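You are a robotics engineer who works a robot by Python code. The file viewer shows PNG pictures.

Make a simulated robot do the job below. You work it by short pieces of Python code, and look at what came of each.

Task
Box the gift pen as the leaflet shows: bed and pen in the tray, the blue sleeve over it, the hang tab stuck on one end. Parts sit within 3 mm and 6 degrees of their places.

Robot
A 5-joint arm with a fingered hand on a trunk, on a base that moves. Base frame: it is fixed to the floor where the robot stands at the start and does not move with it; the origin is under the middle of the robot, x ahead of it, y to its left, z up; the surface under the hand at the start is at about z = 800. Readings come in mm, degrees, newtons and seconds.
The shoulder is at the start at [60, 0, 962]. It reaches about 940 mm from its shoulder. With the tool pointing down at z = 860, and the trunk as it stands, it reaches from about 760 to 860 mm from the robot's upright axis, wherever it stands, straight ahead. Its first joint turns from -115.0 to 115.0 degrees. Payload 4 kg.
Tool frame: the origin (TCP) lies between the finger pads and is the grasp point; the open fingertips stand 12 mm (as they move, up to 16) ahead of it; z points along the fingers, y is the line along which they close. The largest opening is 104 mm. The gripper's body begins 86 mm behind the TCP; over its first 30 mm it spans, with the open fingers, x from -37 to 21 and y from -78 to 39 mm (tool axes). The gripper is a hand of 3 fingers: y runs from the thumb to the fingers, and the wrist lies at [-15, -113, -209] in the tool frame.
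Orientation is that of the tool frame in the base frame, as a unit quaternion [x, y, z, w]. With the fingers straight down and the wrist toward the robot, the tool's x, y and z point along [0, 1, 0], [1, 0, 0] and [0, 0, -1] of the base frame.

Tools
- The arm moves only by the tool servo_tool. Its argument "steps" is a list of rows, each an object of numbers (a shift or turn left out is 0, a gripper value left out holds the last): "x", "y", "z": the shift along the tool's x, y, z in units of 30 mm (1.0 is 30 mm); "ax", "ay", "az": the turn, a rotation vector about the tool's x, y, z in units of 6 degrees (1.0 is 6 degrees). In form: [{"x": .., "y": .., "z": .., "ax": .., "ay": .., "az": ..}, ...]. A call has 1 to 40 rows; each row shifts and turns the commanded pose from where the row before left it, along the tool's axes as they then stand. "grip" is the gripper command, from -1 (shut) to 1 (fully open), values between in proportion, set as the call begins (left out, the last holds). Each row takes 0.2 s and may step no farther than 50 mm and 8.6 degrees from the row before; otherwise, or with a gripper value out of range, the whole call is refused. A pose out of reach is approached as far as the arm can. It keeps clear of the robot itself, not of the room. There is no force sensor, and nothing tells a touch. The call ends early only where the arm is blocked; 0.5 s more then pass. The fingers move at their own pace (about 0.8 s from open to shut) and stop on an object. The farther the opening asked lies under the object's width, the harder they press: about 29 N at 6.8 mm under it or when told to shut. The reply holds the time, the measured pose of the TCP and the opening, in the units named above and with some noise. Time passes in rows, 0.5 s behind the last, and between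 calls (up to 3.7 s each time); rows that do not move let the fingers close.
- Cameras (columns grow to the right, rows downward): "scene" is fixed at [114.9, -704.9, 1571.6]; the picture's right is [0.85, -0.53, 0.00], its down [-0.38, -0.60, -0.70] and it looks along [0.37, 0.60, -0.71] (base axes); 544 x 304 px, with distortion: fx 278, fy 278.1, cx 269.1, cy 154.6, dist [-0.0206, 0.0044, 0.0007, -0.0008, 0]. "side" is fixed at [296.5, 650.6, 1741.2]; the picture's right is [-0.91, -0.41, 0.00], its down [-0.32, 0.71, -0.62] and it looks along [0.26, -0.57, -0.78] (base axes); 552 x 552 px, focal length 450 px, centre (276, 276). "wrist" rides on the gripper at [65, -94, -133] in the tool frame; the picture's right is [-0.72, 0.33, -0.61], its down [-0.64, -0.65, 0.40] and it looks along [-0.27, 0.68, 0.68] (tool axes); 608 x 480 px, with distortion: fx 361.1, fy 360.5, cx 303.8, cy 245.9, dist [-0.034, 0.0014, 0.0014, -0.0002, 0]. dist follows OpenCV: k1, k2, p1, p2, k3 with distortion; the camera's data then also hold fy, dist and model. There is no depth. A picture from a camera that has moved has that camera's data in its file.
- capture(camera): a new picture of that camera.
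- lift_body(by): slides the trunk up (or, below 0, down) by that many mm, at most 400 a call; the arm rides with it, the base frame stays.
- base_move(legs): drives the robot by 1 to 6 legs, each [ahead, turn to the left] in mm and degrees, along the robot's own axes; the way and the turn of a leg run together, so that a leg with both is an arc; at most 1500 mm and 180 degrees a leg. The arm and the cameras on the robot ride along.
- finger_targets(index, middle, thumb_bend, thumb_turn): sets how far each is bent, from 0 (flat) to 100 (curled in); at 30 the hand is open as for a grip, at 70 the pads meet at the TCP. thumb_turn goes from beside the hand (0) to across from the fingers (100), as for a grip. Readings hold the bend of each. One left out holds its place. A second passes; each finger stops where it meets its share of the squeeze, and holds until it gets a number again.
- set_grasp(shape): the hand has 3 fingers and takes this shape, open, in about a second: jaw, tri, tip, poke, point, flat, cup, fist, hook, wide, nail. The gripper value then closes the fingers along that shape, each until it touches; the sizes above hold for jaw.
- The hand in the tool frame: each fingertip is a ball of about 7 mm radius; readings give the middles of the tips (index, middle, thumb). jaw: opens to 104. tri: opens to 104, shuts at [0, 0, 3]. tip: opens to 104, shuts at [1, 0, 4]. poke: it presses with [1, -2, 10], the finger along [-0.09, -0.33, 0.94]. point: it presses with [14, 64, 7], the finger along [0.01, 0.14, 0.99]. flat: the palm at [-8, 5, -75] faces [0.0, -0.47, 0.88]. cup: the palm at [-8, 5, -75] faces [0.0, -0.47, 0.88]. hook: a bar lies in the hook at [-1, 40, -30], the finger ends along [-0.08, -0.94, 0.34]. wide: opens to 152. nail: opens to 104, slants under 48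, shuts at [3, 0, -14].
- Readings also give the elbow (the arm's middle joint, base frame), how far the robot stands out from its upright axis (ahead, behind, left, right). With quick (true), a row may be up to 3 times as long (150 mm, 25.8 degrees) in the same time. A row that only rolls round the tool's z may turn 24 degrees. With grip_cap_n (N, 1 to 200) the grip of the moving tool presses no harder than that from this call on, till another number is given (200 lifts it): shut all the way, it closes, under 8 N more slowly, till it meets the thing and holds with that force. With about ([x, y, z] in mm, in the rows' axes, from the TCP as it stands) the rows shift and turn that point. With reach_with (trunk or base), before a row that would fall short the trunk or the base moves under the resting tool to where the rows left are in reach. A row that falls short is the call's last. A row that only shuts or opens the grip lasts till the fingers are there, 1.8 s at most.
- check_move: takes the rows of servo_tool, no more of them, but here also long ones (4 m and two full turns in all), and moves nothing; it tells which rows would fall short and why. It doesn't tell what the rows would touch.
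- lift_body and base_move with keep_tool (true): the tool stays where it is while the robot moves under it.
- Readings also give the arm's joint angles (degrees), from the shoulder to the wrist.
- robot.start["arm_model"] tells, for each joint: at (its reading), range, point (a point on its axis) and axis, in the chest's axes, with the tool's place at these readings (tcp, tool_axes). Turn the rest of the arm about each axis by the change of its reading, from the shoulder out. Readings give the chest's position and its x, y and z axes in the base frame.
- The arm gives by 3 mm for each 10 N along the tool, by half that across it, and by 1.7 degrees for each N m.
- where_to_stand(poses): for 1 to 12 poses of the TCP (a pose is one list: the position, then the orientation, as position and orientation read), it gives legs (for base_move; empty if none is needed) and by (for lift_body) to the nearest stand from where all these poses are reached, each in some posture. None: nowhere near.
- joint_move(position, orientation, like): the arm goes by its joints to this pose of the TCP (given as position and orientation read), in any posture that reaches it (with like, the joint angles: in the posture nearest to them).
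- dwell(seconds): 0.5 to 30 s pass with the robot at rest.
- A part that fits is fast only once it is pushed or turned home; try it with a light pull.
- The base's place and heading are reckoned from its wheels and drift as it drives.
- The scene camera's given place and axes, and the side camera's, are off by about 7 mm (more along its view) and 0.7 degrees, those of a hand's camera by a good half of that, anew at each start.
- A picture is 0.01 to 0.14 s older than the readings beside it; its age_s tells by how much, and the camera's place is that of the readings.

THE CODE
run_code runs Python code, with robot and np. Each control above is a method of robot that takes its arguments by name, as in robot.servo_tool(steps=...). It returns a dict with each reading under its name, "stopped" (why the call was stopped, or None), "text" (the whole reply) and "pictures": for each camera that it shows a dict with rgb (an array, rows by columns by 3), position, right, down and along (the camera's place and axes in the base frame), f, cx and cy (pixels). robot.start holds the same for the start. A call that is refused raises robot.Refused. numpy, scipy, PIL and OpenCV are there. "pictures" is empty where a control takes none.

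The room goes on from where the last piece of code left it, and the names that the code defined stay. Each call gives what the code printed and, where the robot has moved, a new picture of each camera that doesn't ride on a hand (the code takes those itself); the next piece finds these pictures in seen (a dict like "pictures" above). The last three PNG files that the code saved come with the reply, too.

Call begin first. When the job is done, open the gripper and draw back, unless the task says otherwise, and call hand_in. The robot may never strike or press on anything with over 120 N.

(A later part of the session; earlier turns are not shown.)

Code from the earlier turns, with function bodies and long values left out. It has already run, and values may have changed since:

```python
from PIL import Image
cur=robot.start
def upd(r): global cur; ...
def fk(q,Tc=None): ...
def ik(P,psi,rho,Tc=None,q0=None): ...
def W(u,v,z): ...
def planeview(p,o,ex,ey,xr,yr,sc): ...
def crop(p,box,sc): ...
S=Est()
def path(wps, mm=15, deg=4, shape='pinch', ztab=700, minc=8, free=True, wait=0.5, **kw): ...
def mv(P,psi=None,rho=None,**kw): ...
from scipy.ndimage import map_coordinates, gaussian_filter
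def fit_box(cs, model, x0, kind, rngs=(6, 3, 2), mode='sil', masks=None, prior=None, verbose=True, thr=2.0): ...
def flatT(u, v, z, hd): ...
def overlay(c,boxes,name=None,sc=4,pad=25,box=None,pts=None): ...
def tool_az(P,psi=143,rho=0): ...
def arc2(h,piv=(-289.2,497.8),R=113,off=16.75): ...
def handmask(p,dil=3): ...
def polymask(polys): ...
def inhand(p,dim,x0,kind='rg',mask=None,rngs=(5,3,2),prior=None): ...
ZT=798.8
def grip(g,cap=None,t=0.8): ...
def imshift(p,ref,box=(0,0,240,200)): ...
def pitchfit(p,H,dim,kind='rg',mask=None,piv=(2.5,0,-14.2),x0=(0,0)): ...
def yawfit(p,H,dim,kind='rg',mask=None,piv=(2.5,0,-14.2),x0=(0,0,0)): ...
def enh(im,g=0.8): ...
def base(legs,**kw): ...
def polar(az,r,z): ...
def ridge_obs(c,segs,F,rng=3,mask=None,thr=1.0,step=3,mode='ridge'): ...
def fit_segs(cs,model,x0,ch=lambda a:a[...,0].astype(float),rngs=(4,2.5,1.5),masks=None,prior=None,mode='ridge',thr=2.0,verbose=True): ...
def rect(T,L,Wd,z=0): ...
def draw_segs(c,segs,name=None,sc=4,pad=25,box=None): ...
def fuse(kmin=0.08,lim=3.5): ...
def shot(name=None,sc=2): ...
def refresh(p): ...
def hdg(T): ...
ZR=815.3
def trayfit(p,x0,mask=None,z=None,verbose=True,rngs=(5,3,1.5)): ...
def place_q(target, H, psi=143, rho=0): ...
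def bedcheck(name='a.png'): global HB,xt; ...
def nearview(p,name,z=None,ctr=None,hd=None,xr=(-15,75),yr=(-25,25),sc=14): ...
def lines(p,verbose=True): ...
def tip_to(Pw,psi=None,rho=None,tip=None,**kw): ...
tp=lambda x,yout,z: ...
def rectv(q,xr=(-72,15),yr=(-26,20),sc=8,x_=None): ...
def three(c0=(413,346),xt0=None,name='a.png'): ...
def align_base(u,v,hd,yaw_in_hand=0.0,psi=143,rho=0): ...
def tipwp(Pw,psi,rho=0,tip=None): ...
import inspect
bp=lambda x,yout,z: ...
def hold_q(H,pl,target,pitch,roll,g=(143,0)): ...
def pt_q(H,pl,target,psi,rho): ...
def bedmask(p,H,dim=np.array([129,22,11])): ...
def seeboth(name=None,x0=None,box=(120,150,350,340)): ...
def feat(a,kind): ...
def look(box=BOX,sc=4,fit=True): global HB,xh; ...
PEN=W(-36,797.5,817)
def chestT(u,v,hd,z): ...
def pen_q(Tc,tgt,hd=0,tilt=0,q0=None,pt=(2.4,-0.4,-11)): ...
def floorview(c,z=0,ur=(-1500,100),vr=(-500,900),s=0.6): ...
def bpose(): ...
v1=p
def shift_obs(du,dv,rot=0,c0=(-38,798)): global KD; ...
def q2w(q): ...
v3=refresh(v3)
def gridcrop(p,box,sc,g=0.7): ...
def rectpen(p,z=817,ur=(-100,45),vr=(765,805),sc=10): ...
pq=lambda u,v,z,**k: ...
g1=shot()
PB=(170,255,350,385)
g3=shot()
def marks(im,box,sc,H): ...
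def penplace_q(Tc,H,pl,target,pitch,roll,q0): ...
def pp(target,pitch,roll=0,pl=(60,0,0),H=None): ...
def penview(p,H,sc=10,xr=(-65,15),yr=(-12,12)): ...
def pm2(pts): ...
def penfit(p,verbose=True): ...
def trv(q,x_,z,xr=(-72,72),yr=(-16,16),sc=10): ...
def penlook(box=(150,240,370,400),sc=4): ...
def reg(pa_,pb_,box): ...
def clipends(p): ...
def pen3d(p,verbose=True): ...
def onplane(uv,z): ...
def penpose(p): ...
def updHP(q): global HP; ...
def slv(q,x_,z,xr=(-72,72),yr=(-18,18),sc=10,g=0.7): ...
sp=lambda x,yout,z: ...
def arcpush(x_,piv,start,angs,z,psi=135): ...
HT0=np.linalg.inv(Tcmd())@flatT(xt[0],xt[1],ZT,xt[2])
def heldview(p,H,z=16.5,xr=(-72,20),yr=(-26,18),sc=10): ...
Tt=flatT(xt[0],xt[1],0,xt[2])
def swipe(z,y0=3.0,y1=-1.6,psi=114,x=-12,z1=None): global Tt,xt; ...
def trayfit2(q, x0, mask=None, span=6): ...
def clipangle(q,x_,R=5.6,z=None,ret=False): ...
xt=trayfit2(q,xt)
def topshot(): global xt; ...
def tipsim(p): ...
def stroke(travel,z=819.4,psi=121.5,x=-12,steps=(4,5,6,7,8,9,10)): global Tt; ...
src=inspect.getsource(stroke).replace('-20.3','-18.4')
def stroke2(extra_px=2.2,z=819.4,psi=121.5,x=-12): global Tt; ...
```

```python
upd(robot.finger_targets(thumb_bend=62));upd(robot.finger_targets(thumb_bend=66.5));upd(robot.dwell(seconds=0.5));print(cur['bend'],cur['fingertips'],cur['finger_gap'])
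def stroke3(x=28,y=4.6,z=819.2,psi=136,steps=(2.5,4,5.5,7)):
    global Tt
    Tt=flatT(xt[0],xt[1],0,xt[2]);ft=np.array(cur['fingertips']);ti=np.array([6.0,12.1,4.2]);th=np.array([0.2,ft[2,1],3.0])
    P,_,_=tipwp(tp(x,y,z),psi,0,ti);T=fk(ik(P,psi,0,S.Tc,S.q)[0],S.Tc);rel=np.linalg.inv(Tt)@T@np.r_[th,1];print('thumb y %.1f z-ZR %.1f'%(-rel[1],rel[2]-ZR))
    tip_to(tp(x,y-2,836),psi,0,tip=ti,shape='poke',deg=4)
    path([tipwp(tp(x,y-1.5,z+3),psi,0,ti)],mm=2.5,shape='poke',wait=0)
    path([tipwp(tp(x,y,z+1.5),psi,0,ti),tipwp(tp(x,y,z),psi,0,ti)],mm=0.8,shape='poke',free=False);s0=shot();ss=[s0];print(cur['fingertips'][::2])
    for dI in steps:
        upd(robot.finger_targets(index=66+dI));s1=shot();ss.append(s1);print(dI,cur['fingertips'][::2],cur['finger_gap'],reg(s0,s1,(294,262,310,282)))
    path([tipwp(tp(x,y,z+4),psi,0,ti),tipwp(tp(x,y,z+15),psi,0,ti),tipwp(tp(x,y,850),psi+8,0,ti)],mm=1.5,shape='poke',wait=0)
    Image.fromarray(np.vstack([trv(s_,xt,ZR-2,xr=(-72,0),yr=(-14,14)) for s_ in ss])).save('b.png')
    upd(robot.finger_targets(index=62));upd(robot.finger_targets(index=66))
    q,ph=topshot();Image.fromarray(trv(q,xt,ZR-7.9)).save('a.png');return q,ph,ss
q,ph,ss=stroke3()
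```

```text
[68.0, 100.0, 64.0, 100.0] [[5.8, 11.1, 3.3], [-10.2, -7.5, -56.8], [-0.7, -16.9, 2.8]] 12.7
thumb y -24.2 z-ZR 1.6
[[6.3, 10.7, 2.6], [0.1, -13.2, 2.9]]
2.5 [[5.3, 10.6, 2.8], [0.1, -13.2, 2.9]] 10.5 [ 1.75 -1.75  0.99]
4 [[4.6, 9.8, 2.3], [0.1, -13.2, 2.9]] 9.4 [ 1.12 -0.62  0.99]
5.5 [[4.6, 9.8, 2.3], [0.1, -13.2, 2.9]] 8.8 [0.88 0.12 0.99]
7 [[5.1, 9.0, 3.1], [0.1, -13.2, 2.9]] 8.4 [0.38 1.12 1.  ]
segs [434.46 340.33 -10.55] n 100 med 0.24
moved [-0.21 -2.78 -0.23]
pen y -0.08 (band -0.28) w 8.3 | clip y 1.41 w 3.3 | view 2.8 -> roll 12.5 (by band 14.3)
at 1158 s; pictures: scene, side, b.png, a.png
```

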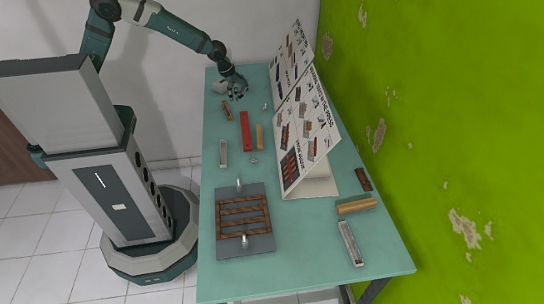

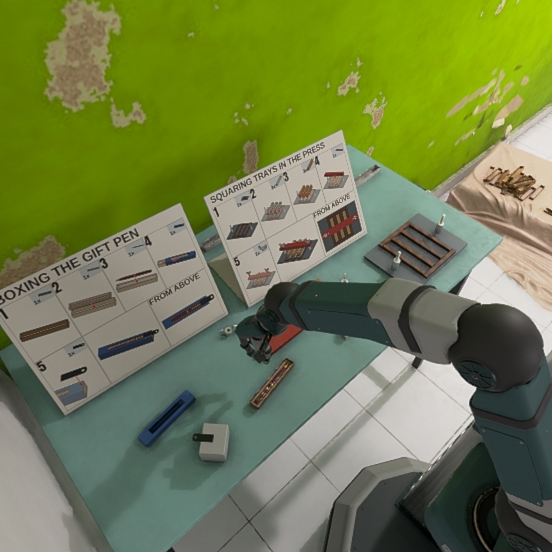

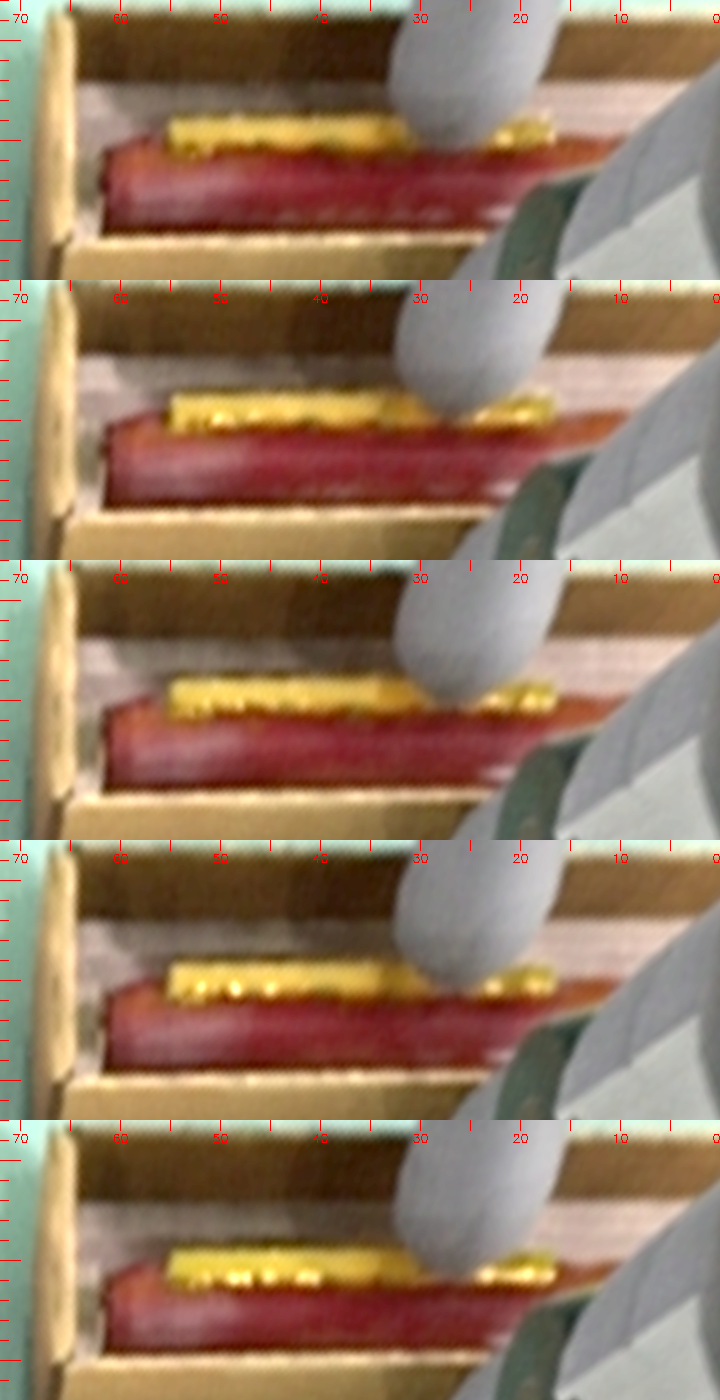

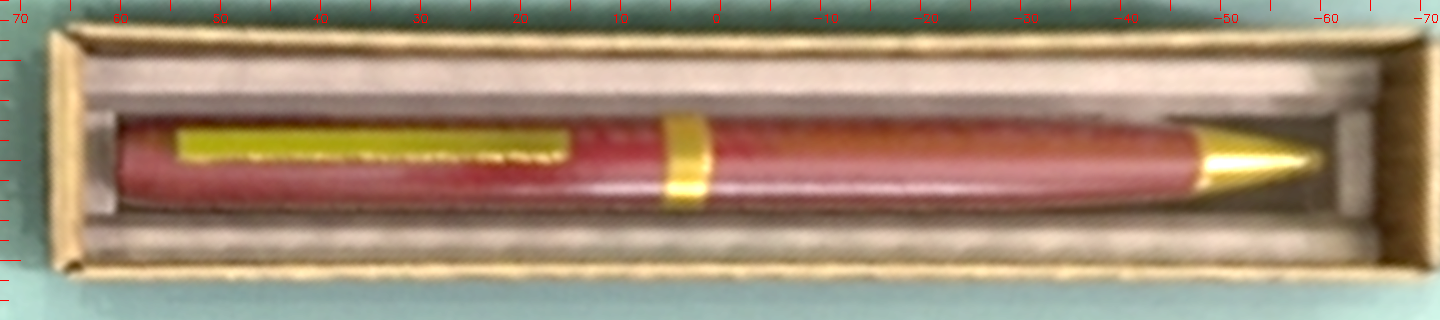

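```python
def clipgap(s_):
    T=flatT(xt[0],xt[1],ZR-2,xt[2]);sc=20;im=planeview(s_,T[:3,3],-T[:3,0],-T[:3,1],(-51,-38),(-18,18),sc).astype(float).mean(1);ys=18-np.arange(len(im))/sc
    L=gaussian_filter(im[:,1],4);g=-np.gradient(L)*-1
    yel=gaussian_filter(im[:,1]-im[:,2],4);m=(ys>-6)&(ys<6);hi=yel[m].max();w=np.clip(yel-0.6*hi,0,None)*m;yc=w@ys/w.sum()
    m=(ys<yc-6)&(ys>yc-14);k=np.argmax(np.where(m,g,-9));return round(yc-ys[k],2)
print([clipgap(s_) for s_ in ss])
def stroke4(x=28,y=4.6,z=819.6,psi=136,goal=2.5):
    global Tt
    Tt=flatT(xt[0],xt[1],0,xt[2]);ti=np.array([6.0,cur['fingertips'][0][1],4.2])
    tip_to(tp(x,y-2,836),psi,0,tip=ti,shape='poke',deg=4)
    path([tipwp(tp(x,y-1.5,z+3),psi,0,ti)],mm=2.5,shape='poke',wait=0);s00=shot();g0_=clipgap(s00)
    path([tipwp(tp(x,y,z+1.5),psi,0,ti),tipwp(tp(x,y,z),psi,0,ti)],mm=0.8,shape='poke',free=False);s0=shot();ss=[s0];g0_=clipgap(s0);print(cur['fingertips'][::2],g0_)
    done=False
    for dI,dT in((2,2),(4,4),(6,6)):
        upd(robot.finger_targets(index=66+dI,thumb_bend=66+dT));s1=shot();ss.append(s1);sh_=g0_-clipgap(s1);print(dI,cur['fingertips'][::2],cur['finger_gap'],round(sh_,2))
        if sh_>goal: done=True;break
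    for k in range(1,9):
        if done: break
        z+=0.25;path([tipwp(tp(x,y,z),psi,0,ti)],mm=1,shape='poke',free=False,wait=0)
        upd(robot.finger_targets(index=72+0.1*k));s1=shot();ss.append(s1);sh_=g0_-clipgap(s1);print('lift',k,cur['fingertips'][::2],cur['finger_gap'],round(sh_,2))
        if sh_>goal or cur['finger_gap']<2: done=True
    upd(robot.finger_targets(thumb_bend=60))
    path([tipwp(tp(x,y,z+4),psi,0,ti),tipwp(tp(x,y,z+15),psi,0,ti),tipwp(tp(x,y,850),psi+8,0,ti)],mm=1.5,shape='poke',wait=0)
    Image.fromarray(np.vstack([trv(s_,xt,ZR-2,xr=(-72,0),yr=(-14,14)) for s_ in (ss[0],ss[3],ss[-2],ss[-1])])).save('b.png')
    upd(robot.finger_targets(index=62));upd(robot.finger_targets(index=66,thumb_bend=66.5))
    q,ph=topshot();Image.fromarray(trv(q,xt,ZR-7.9)).save('a.png');return q,ph,ss
print(cur['fingertips']);q,ph,ss=stroke4()
```

```text
[np.float64(10.23), np.float64(9.89), np.float64(9.64), np.float64(9.37), np.float64(8.77)]
[[6.2, 11.4, 2.7], [-10.2, -7.5, -56.8], [0.1, -13.2, 2.9]]
[[6.2, 11.4, 2.7], [0.1, -13.2, 2.9]] 10.44
2 [[6.5, 10.4, 3.9], [0.9, -11.3, 2.5]] 7.1 1.69
4 [[6.3, 9.1, 3.8], [-0.2, -10.6, 2.6]] 6.0 1.82
6 [[6.4, 10.0, 5.8], [0.0, -7.1, 3.2]] 2.6 1.98
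lift 1 [[6.1, 8.0, 4.5], [0.7, -5.1, 2.7]] 0.0 3.83
segs [436.06 343.28 -11.48] n 92 med 0.19
moved [ 1.6   2.95 -0.94]
pen y -0.70 (band -0.97) w 8.4 | clip y -1.33 w 3.3 | view 4.0 -> roll -10.4 (by band -7.8)
at 1180 s; pictures: scene, side, b.png, a.png
```

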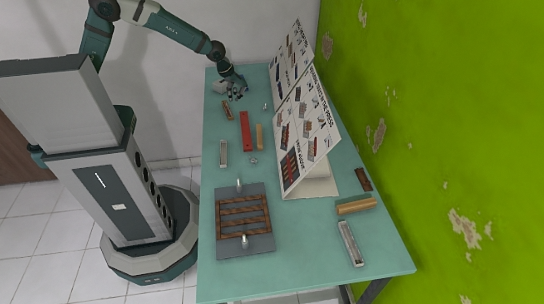

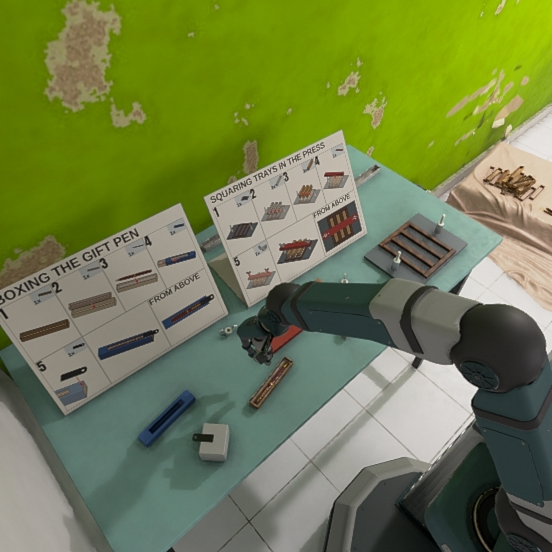

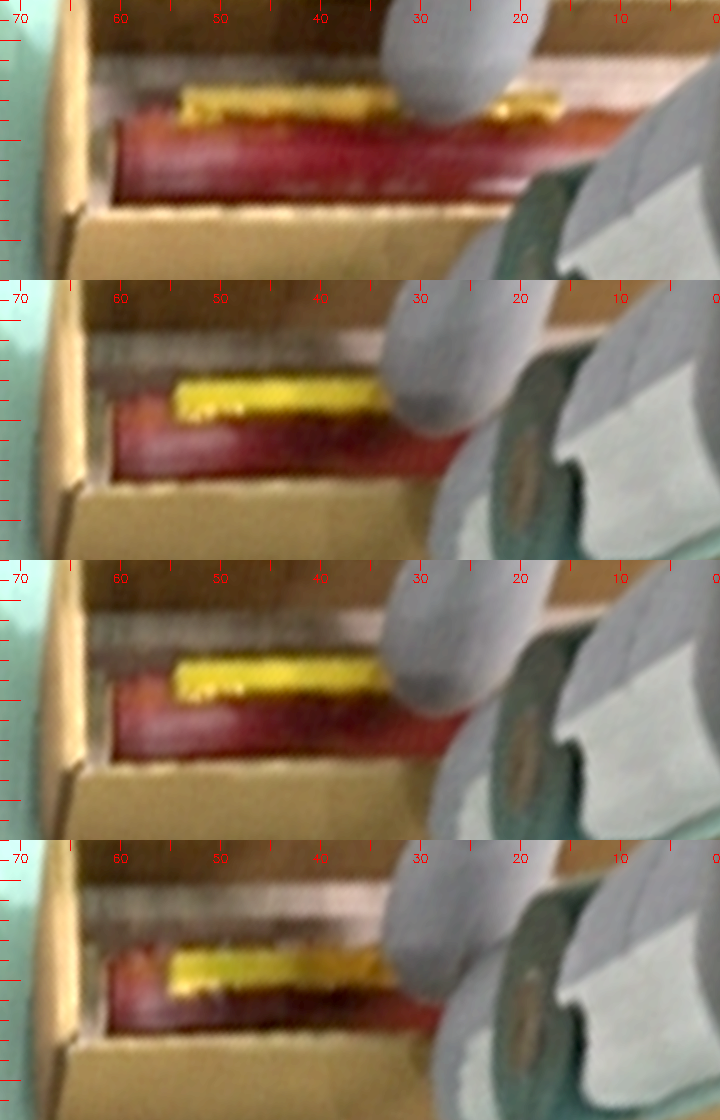

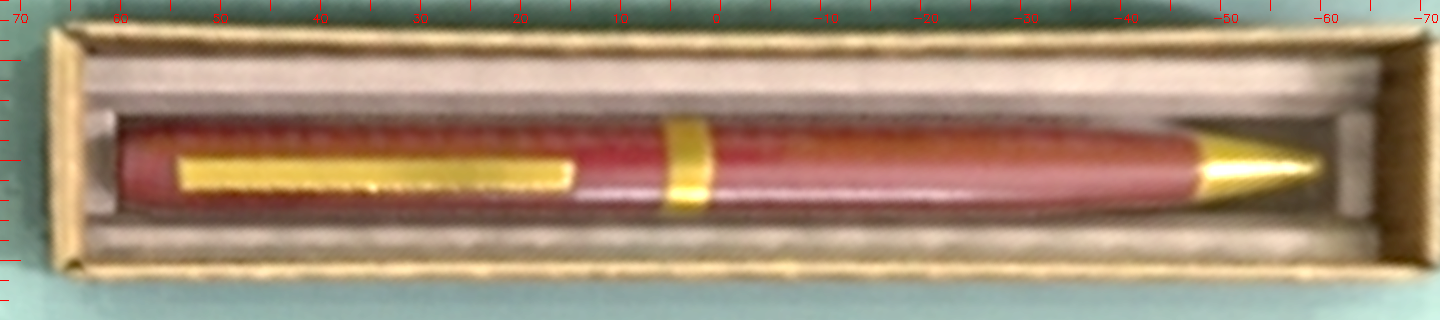

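```python
def insitu(s_,x0=40,x1=51):
    T=flatT(xt[0],xt[1],ZR-7.9,xt[2]);sc=20;im=planeview(s_,T[:3,3],-T[:3,0],-T[:3,1],(-x1,-x0),(-18,18),sc).astype(float).mean(1);ys=18-np.arange(len(im))/sc
    yel=gaussian_filter(im[:,1]-im[:,2],3);m=(ys>-7)&(ys<8);hi=yel[m].max();w=np.clip(yel/hi-0.4,0,0.3)*m;yc=w@ys/w.sum()
    rg=gaussian_filter(np.log((im[:,0]+5)/(im[:,1]+5)),2);m=(ys<yc-1)&(ys>yc-11);g=-np.gradient(rg);k=np.argmax(np.where(m,g,-9));ww=np.clip(g[k-12:k+13]-0.5*g[k],0,None);ye=ww@ys[k-12:k+13]/ww.sum()
    cl=np.linalg.inv(T)@np.r_[s_['position'],1];al=np.arctan2(cl[1]+ye+5,cl[2])
    off=(yc-ye)*np.cos(al)-4.6
    return round(ye,2),round(yc,2),round(np.degrees(np.arcsin(np.clip(off/5.6,-1,1))-al),1)
print(insitu(q))
upd(robot.finger_targets(index=62,thumb_bend=62));upd(robot.finger_targets(index=65,thumb_bend=66));upd(robot.dwell(seconds=1.5));print(cur['bend'],cur['fingertips'])
Tt=flatT(xt[0],xt[1],0,xt[2]);psi=156
mv(W(xt[0]+10,xt[1]+10,850),psi,0,shape='poke');upd(robot.dwell(seconds=1));ft=np.array(cur['fingertips']);print(ft)
th=np.array([0.2,ft[2,1],3.0]);ti=np.array([6,ft[0,1],4.0])
P,_,_=tipwp(tp(22,-2.3,821.5),psi,0,th);T=fk(ik(P,psi,0,S.Tc,S.q)[0],S.Tc);rel=np.linalg.inv(Tt)@T@np.r_[ti,1];print('index y %.1f z-ZR %.1f'%(-rel[1],rel[2]-ZR))
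tip_to(tp(22,-1.5,828),psi,0,tip=th,shape='poke',mm=5);s0=shot();print(insitu(s0))
Image.fromarray(trv(s0,xt,ZR-7.9,xr=(-72,20),yr=(-20,25))).save('b.png')
```

```text
(np.float64(-4.83), np.float64(-1.27), np.float64(-15.1))
[64.0, 100.0, 67.0, 100.0] [[6.7, 13.7, 3.9], [-10.2, -7.5, -56.8], [-0.6, -13.4, 4.1]]
[[  6.7  13.7   3.9]
 [-10.2  -7.5 -56.8]
 [ -0.6 -13.4   4.1]]
index y 23.9 z-ZR -0.9
(np.float64(-4.42), np.float64(0.43), np.float64(-15.3))
at 1188 s; pictures: scene, side, b.png
```

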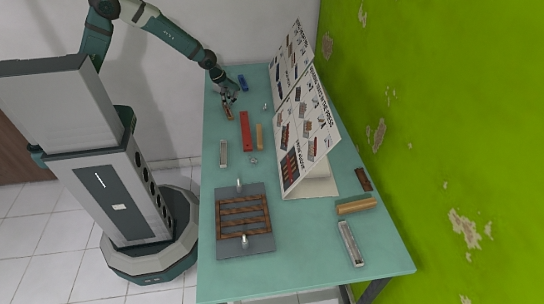

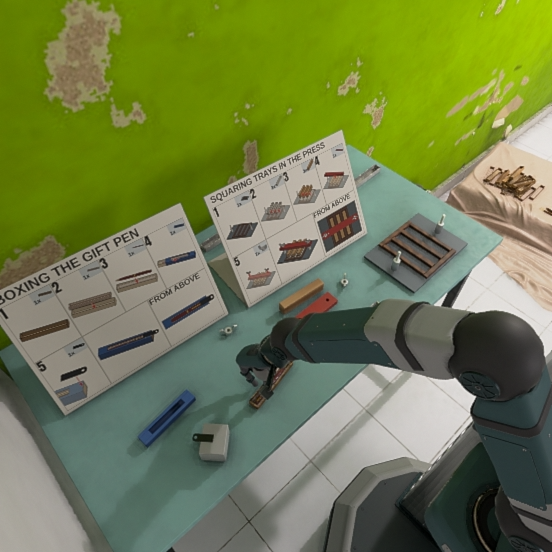

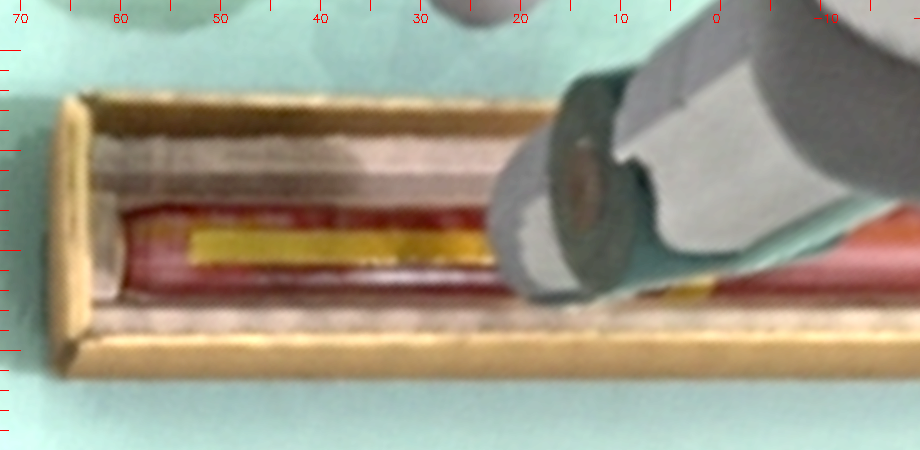

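```python
upd(robot.finger_targets(index=68.5));print(cur['fingertips'][::2])
zt_=821.3
path([tipwp(tp(22,-2.0,823),psi,0,th)],mm=1.5,shape='poke',wait=0)
path([tipwp(tp(22,-2.0,zt_),psi,0,th)],mm=0.6,shape='poke',free=False);s0=shot();r0=insitu(s0);print('down',r0,cur['fingertips'][::2]);ss=[s0]
iv=68.5
for k in range(8):
    iv+=0.6;upd(robot.finger_targets(index=iv));s1=shot();ss.append(s1);r1=insitu(s1);print(round(iv,1),r1,cur['finger_gap'],cur['fingertips'][::2])
    if r1[2]>-8: break
Image.fromarray(np.vstack([trv(s_,xt,ZR-7.9,xr=(-72,20),yr=(-16,22)) for s_ in(ss[0],ss[-1])])).save('b.png')
```

```text
[[6.4, 9.6, 3.9], [-0.1, -12.9, 3.2]]
down (np.float64(-4.68), np.float64(0.2), np.float64(-15.9)) [[6.0, 9.1, 3.5], [-0.6, -12.8, 3.6]]
69.1 (np.float64(-5.47), np.float64(-0.71), np.float64(-16.8)) 7.9 [[6.0, 9.1, 3.5], [-0.6, -12.8, 3.6]]
69.7 (np.float64(-5.18), np.float64(-0.28), np.float64(-15.5)) 8.6 [[6.0, 9.1, 3.5], [0.4, -13.3, 3.1]]
70.3 (np.float64(-7.03), np.float64(-2.25), np.float64(-15.9)) 6.0 [[5.5, 6.9, 3.9], [0.1, -13.2, 3.6]]
70.9 (np.float64(-7.44), np.float64(-2.53), np.float64(-14.5)) 6.0 [[5.5, 6.9, 3.9], [0.1, -13.2, 3.6]]
71.5 (np.float64(-5.6), np.float64(-2.69), np.float64(-35.2)) 4.6 [[6.3, 5.7, 2.9], [0.1, -13.2, 3.6]]
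72.1 (np.float64(-6.79), np.float64(-3.36), np.float64(-29.4)) 1.5 [[5.1, 2.2, 1.1], [0.1, -13.2, 3.6]]
72.7 (np.float64(-6.79), np.float64(-3.34), np.float64(-29.3)) 1.4 [[5.1, 2.2, 1.1], [0.1, -13.2, 3.6]]
73.3 (np.float64(-6.78), np.float64(-3.35), np.float64(-29.4)) 0.0 [[5.8, -0.1, 0.6], [0.1, -13.2, 3.6]]
at 1201 s; pictures: scene, side, b.png
```

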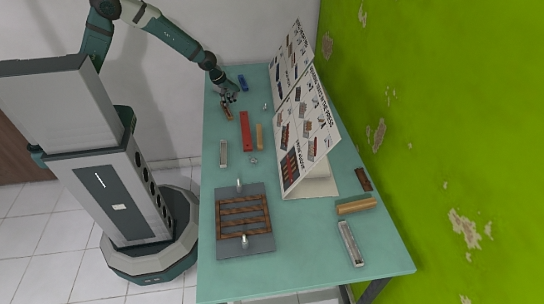

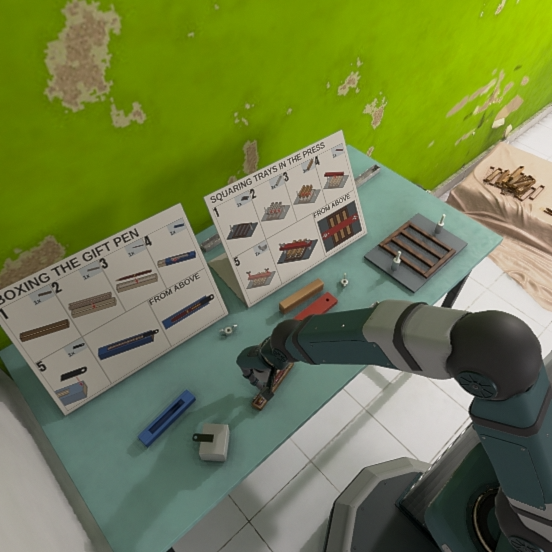

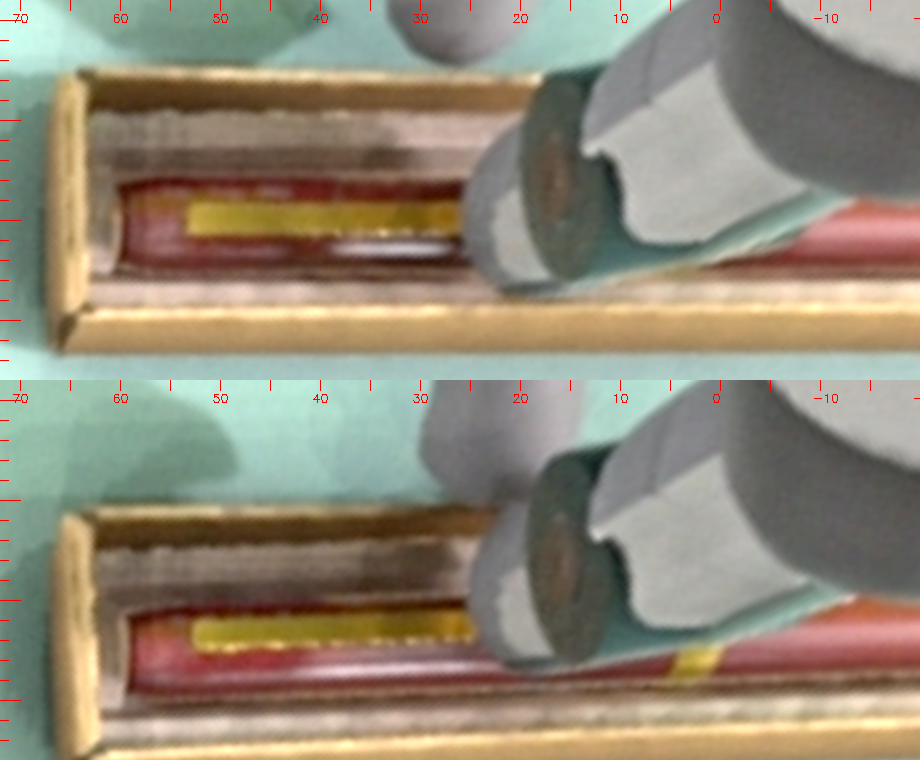

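```python
upd(robot.finger_targets(index=63))
path([tipwp(tp(22,-2.0,826),psi,0,th),tipwp(tp(22,-2.0,850),psi,0,th)],mm=1.5,shape='poke',wait=0)
def topshot(span=6,dv=38,ps=159):
    global xt
    mv(W(xt[0]-5,xt[1]+dv,866),ps,0,shape='poke',mm=15);q=shot();x_=trayfit2(q,xt,span=span);print('moved',(x_-xt).round(2));xt=x_;return q,clipangle(q,x_)
q,ph=topshot(span=12);print(insitu(q));q2,ph=topshot(dv=52,ps=166);print(insitu(q2))
Image.fromarray(np.vstack([trv(q_,trayfit2(q_,xt),ZR-7.9) for q_ in(q,q2)])).save('a.png')
```

```text
segs [433.98 338.88 -13.58] n 102 med 0.24
moved [-2.08 -4.4  -2.1 ]
pen y -0.73 (band -0.85) w 8.3 | clip y -1.52 w 3.3 | view 1.4 -> roll -9.6 (by band -8.5)
(np.float64(-4.84), np.float64(-1.48), np.float64(-14.4))
segs [433.63 338.74 -13.7 ] n 101 med 0.23
moved [-0.35 -0.14 -0.12]
pen y -0.88 (band -1.27) w 8.1 | clip y -2.35 w 3.1 | view -6.2 -> roll -9.0 (by band -5.1)
(np.float64(-4.93), np.float64(-2.31), np.float64(-15.0))
segs [433.98 338.88 -13.58] n 102 med 0.24
segs [433.63 338.74 -13.7 ] n 101 med 0.23
at 1209 s; pictures: scene, side, a.png
```

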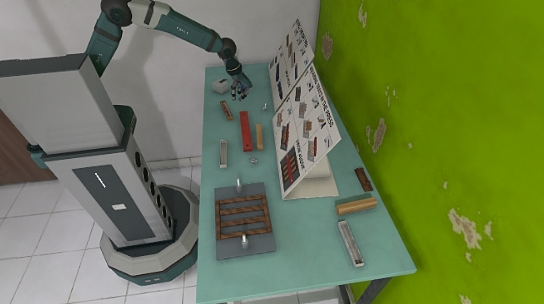

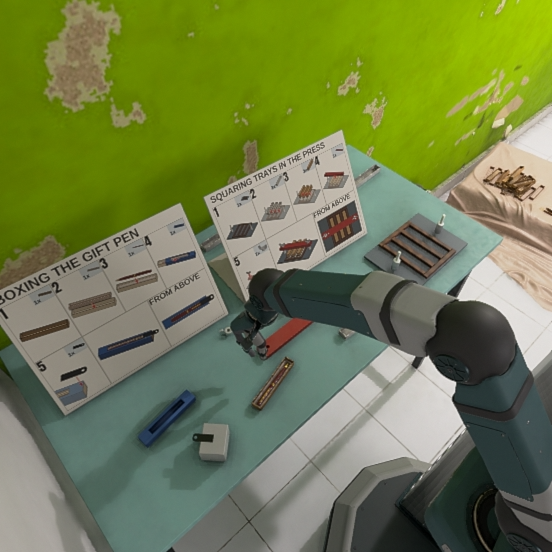

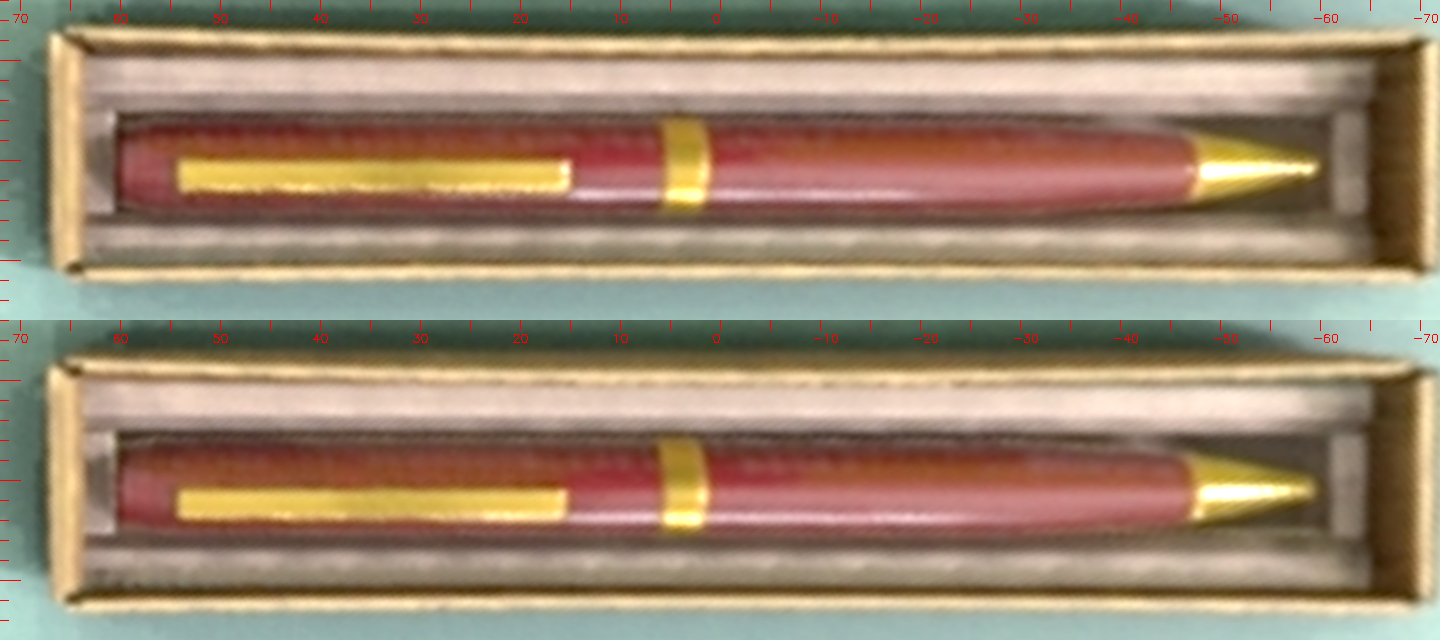

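```python
import inspect
names=['upd','cur','show','S','reset_est','Tcmd','fk','ik','clear','path','mv','dmv','tip_to','tipwp','place_q','hold_q','pt_q','q2w','tool_az','hdg','base','bpose','align_base','polar','grip','shot','refresh','proj','onz','tri','h2','crop','gridcrop','enh','planeview','reg','flatT','tp','sp','arcpush','trayfit','trayfit2','fit_box','overlay','trv','slv','heldview','topshot','W']
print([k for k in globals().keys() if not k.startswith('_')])
print(cur['text'])
print(np.round(HT0,3))
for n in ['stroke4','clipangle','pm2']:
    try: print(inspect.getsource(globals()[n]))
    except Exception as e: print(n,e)
from PIL import Image
for k in ['scene','side']:
    Image.fromarray(seen[k]['rgb']).resize((seen[k]['rgb'].shape[1]*2,seen[k]['rgb'].shape[0]*2),Image.LANCZOS).save(k+'.png')
```

```text
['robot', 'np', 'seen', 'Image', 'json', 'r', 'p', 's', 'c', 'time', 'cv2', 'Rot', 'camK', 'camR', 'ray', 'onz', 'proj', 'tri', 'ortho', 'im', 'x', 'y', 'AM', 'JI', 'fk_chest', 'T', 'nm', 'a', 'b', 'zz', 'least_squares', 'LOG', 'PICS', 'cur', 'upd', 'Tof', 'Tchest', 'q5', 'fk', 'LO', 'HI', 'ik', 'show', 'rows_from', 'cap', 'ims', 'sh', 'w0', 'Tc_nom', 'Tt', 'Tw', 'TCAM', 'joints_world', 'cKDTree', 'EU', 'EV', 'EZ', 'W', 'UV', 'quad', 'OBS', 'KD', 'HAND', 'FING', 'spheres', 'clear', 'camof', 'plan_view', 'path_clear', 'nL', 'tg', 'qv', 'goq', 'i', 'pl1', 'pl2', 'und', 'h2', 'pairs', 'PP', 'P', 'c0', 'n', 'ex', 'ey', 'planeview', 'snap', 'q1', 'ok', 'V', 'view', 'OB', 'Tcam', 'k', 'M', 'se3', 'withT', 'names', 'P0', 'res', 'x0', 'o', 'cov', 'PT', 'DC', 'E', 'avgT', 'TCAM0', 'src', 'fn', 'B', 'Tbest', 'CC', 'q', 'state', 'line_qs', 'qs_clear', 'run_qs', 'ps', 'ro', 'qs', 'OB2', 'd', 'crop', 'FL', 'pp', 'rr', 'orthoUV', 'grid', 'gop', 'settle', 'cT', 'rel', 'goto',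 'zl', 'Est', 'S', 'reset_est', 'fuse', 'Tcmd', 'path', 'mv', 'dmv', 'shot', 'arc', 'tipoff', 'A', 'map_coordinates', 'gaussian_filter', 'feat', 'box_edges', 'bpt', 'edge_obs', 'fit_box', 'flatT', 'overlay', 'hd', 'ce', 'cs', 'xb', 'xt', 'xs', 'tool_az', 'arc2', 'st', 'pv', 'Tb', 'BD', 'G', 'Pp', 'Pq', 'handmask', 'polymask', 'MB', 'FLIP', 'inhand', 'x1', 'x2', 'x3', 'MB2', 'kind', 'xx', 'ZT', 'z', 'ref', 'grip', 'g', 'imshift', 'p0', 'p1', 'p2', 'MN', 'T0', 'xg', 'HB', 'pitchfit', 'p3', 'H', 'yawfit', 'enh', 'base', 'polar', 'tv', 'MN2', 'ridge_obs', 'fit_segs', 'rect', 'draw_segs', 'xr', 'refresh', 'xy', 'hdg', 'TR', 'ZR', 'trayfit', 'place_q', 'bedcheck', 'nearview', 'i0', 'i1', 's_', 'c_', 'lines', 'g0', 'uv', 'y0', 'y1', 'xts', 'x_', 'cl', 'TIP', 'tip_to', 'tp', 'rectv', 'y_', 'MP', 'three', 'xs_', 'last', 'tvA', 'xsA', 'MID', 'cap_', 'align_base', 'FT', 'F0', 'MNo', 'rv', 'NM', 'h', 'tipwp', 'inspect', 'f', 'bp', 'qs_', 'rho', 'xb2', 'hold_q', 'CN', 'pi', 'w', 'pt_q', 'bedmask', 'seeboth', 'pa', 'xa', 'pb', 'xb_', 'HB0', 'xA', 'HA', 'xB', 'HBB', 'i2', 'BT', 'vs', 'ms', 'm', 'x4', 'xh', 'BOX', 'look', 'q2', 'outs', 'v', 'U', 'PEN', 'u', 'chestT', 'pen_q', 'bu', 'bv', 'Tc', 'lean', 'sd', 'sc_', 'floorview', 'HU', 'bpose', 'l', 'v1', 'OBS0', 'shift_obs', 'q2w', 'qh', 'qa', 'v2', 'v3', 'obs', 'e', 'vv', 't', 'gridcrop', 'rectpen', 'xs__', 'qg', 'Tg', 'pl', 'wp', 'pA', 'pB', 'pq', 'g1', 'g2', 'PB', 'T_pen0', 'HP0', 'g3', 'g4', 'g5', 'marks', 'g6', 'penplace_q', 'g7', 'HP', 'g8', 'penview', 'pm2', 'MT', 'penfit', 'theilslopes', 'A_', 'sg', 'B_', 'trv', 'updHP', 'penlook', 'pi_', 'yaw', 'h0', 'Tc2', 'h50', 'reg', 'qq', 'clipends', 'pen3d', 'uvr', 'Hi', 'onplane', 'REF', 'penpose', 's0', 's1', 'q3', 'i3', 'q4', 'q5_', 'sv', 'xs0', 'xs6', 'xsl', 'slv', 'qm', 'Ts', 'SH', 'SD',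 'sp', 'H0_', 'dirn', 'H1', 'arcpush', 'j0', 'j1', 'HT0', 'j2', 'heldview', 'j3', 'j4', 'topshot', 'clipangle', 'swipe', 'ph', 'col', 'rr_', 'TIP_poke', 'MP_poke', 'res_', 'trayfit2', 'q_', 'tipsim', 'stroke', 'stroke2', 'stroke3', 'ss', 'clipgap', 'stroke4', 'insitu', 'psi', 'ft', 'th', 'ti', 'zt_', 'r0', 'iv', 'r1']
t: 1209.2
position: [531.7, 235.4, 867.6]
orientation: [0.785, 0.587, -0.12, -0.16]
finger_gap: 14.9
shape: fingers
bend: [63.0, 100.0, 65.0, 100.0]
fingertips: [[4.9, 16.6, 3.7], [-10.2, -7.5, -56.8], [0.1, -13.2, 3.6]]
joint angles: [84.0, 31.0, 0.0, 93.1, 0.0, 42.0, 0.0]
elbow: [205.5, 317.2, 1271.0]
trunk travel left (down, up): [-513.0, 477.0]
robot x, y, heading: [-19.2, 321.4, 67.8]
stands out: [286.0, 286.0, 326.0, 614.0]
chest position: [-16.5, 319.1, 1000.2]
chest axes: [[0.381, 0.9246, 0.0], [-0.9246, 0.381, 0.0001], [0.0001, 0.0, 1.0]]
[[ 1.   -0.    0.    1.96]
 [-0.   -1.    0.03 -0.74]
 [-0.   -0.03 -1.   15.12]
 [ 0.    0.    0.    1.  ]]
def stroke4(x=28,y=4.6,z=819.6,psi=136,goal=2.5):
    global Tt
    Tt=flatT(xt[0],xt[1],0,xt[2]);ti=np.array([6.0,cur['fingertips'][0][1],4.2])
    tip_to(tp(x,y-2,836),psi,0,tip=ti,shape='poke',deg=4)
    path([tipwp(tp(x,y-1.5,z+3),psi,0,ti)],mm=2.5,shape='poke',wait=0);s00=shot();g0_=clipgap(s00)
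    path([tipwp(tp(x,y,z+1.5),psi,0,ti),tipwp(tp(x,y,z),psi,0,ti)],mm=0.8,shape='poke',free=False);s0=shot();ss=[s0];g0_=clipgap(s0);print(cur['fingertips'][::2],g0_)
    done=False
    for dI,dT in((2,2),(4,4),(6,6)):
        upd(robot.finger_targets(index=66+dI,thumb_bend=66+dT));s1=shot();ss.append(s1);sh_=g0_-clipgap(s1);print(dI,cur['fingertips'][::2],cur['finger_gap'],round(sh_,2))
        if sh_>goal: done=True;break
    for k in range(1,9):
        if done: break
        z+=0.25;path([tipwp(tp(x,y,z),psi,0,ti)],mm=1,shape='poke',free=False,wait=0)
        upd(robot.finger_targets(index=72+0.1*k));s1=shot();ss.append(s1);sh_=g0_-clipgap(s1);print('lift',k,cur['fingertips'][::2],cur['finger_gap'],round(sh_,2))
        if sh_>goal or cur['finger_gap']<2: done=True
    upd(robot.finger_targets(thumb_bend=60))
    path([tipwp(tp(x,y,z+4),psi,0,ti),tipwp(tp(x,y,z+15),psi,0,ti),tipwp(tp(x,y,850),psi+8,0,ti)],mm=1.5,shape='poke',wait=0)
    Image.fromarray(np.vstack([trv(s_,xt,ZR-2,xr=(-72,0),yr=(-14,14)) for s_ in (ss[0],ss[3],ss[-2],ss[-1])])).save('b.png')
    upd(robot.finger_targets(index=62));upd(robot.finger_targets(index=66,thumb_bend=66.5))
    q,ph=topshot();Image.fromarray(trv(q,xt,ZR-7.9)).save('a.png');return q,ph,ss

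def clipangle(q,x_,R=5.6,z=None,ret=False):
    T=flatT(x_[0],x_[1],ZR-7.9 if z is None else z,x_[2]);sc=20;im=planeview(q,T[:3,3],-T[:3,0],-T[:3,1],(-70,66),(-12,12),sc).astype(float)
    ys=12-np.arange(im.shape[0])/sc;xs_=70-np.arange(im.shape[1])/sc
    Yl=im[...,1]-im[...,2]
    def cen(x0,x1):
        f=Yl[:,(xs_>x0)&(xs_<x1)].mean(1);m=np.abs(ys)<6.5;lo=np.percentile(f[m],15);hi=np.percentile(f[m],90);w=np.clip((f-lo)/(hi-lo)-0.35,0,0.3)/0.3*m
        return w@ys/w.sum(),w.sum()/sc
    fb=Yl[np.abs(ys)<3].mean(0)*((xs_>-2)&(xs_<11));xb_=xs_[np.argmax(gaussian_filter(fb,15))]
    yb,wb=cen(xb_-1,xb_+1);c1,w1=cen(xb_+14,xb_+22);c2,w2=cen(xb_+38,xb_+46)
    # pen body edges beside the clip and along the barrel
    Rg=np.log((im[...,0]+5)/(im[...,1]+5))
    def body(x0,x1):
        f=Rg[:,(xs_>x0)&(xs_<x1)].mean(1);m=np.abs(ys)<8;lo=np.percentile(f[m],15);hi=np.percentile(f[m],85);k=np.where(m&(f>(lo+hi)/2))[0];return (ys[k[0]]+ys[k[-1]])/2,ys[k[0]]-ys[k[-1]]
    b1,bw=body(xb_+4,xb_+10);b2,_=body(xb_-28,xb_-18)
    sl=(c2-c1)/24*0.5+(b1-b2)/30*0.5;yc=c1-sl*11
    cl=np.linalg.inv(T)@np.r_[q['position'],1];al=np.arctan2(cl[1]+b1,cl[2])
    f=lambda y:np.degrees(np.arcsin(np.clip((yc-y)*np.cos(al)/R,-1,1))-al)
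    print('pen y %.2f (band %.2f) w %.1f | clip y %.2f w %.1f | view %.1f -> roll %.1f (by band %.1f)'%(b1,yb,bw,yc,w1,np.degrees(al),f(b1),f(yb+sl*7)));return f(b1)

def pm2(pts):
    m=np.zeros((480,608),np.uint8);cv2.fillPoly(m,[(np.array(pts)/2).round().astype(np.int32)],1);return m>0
at 1209 s; pictures: scene.png, side.png
```

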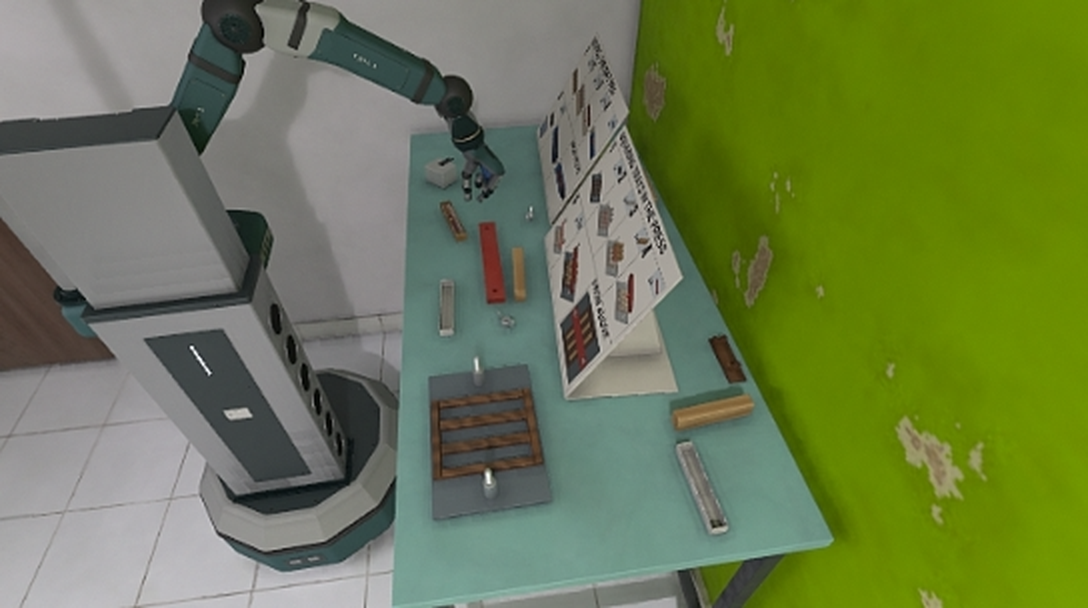

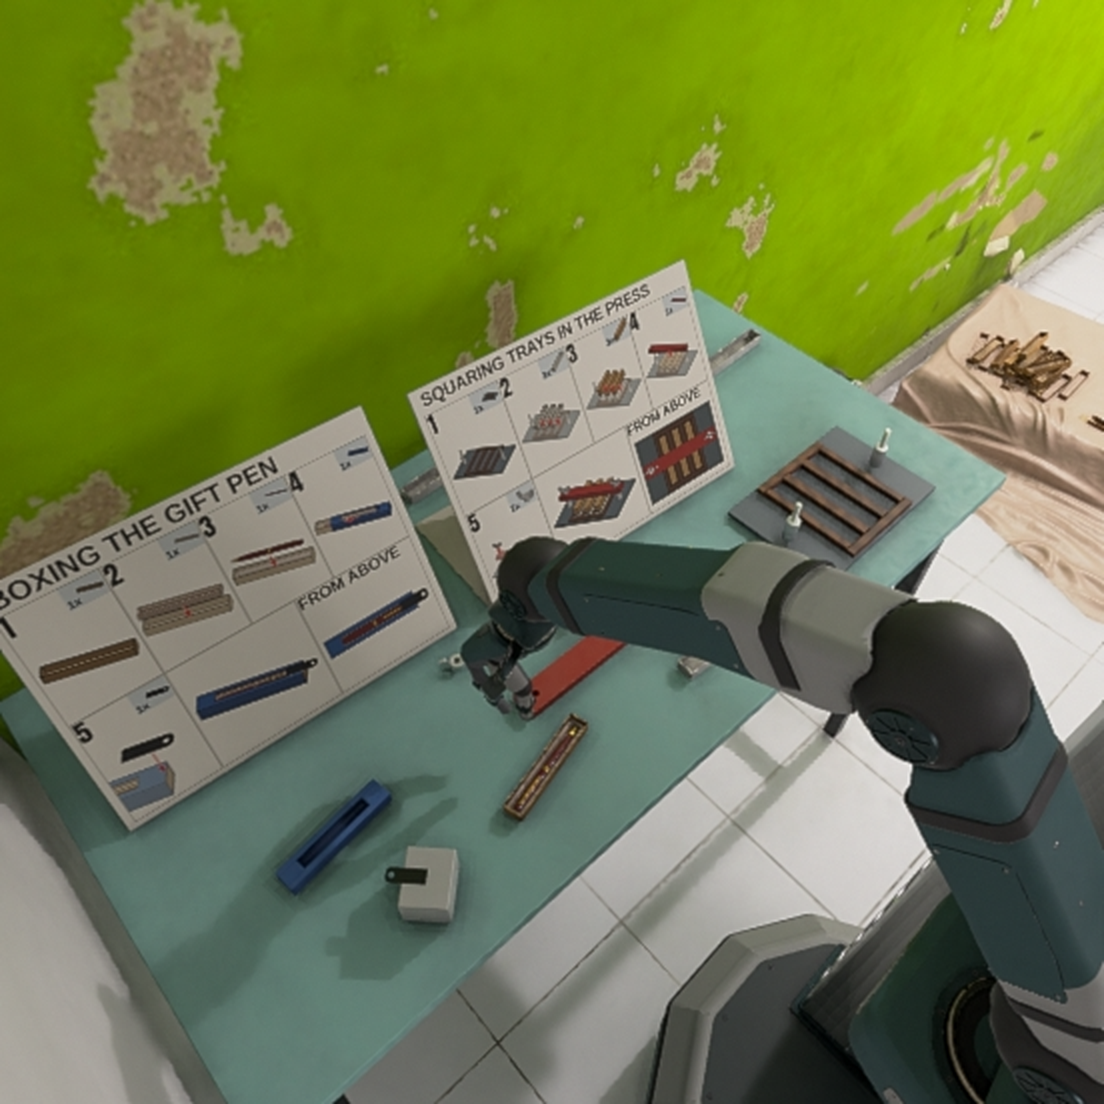

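```python
q,ph=topshot();Image.fromarray(trv(q,xt,ZR-7.9)).save('a.png')
print(PB,PEN if 'PEN' in globals() else None)
Image.fromarray(np.hstack([enh(Image.fromarray(v1['rgb'])),enh(Image.fromarray(v3['rgb']))])).save('b.png')
Image.fromarray(np.hstack([enh(Image.fromarray(g1['rgb'])),enh(Image.fromarray(g3['rgb']))])).save('c.png')
```

```text
segs [435.41 338.91 -13.83] n 101 med 0.26
moved [ 1.78  0.17 -0.12]
pen y -0.70 (band -0.87) w 8.4 | clip y -1.32 w 3.4 | view 2.7 -> roll -9.0 (by band -7.4)
(170, 255, 350, 385) [ 715.8  -353.45  817.  ]
at 1210 s; pictures: scene, side, a.png, b.png, c.png
```

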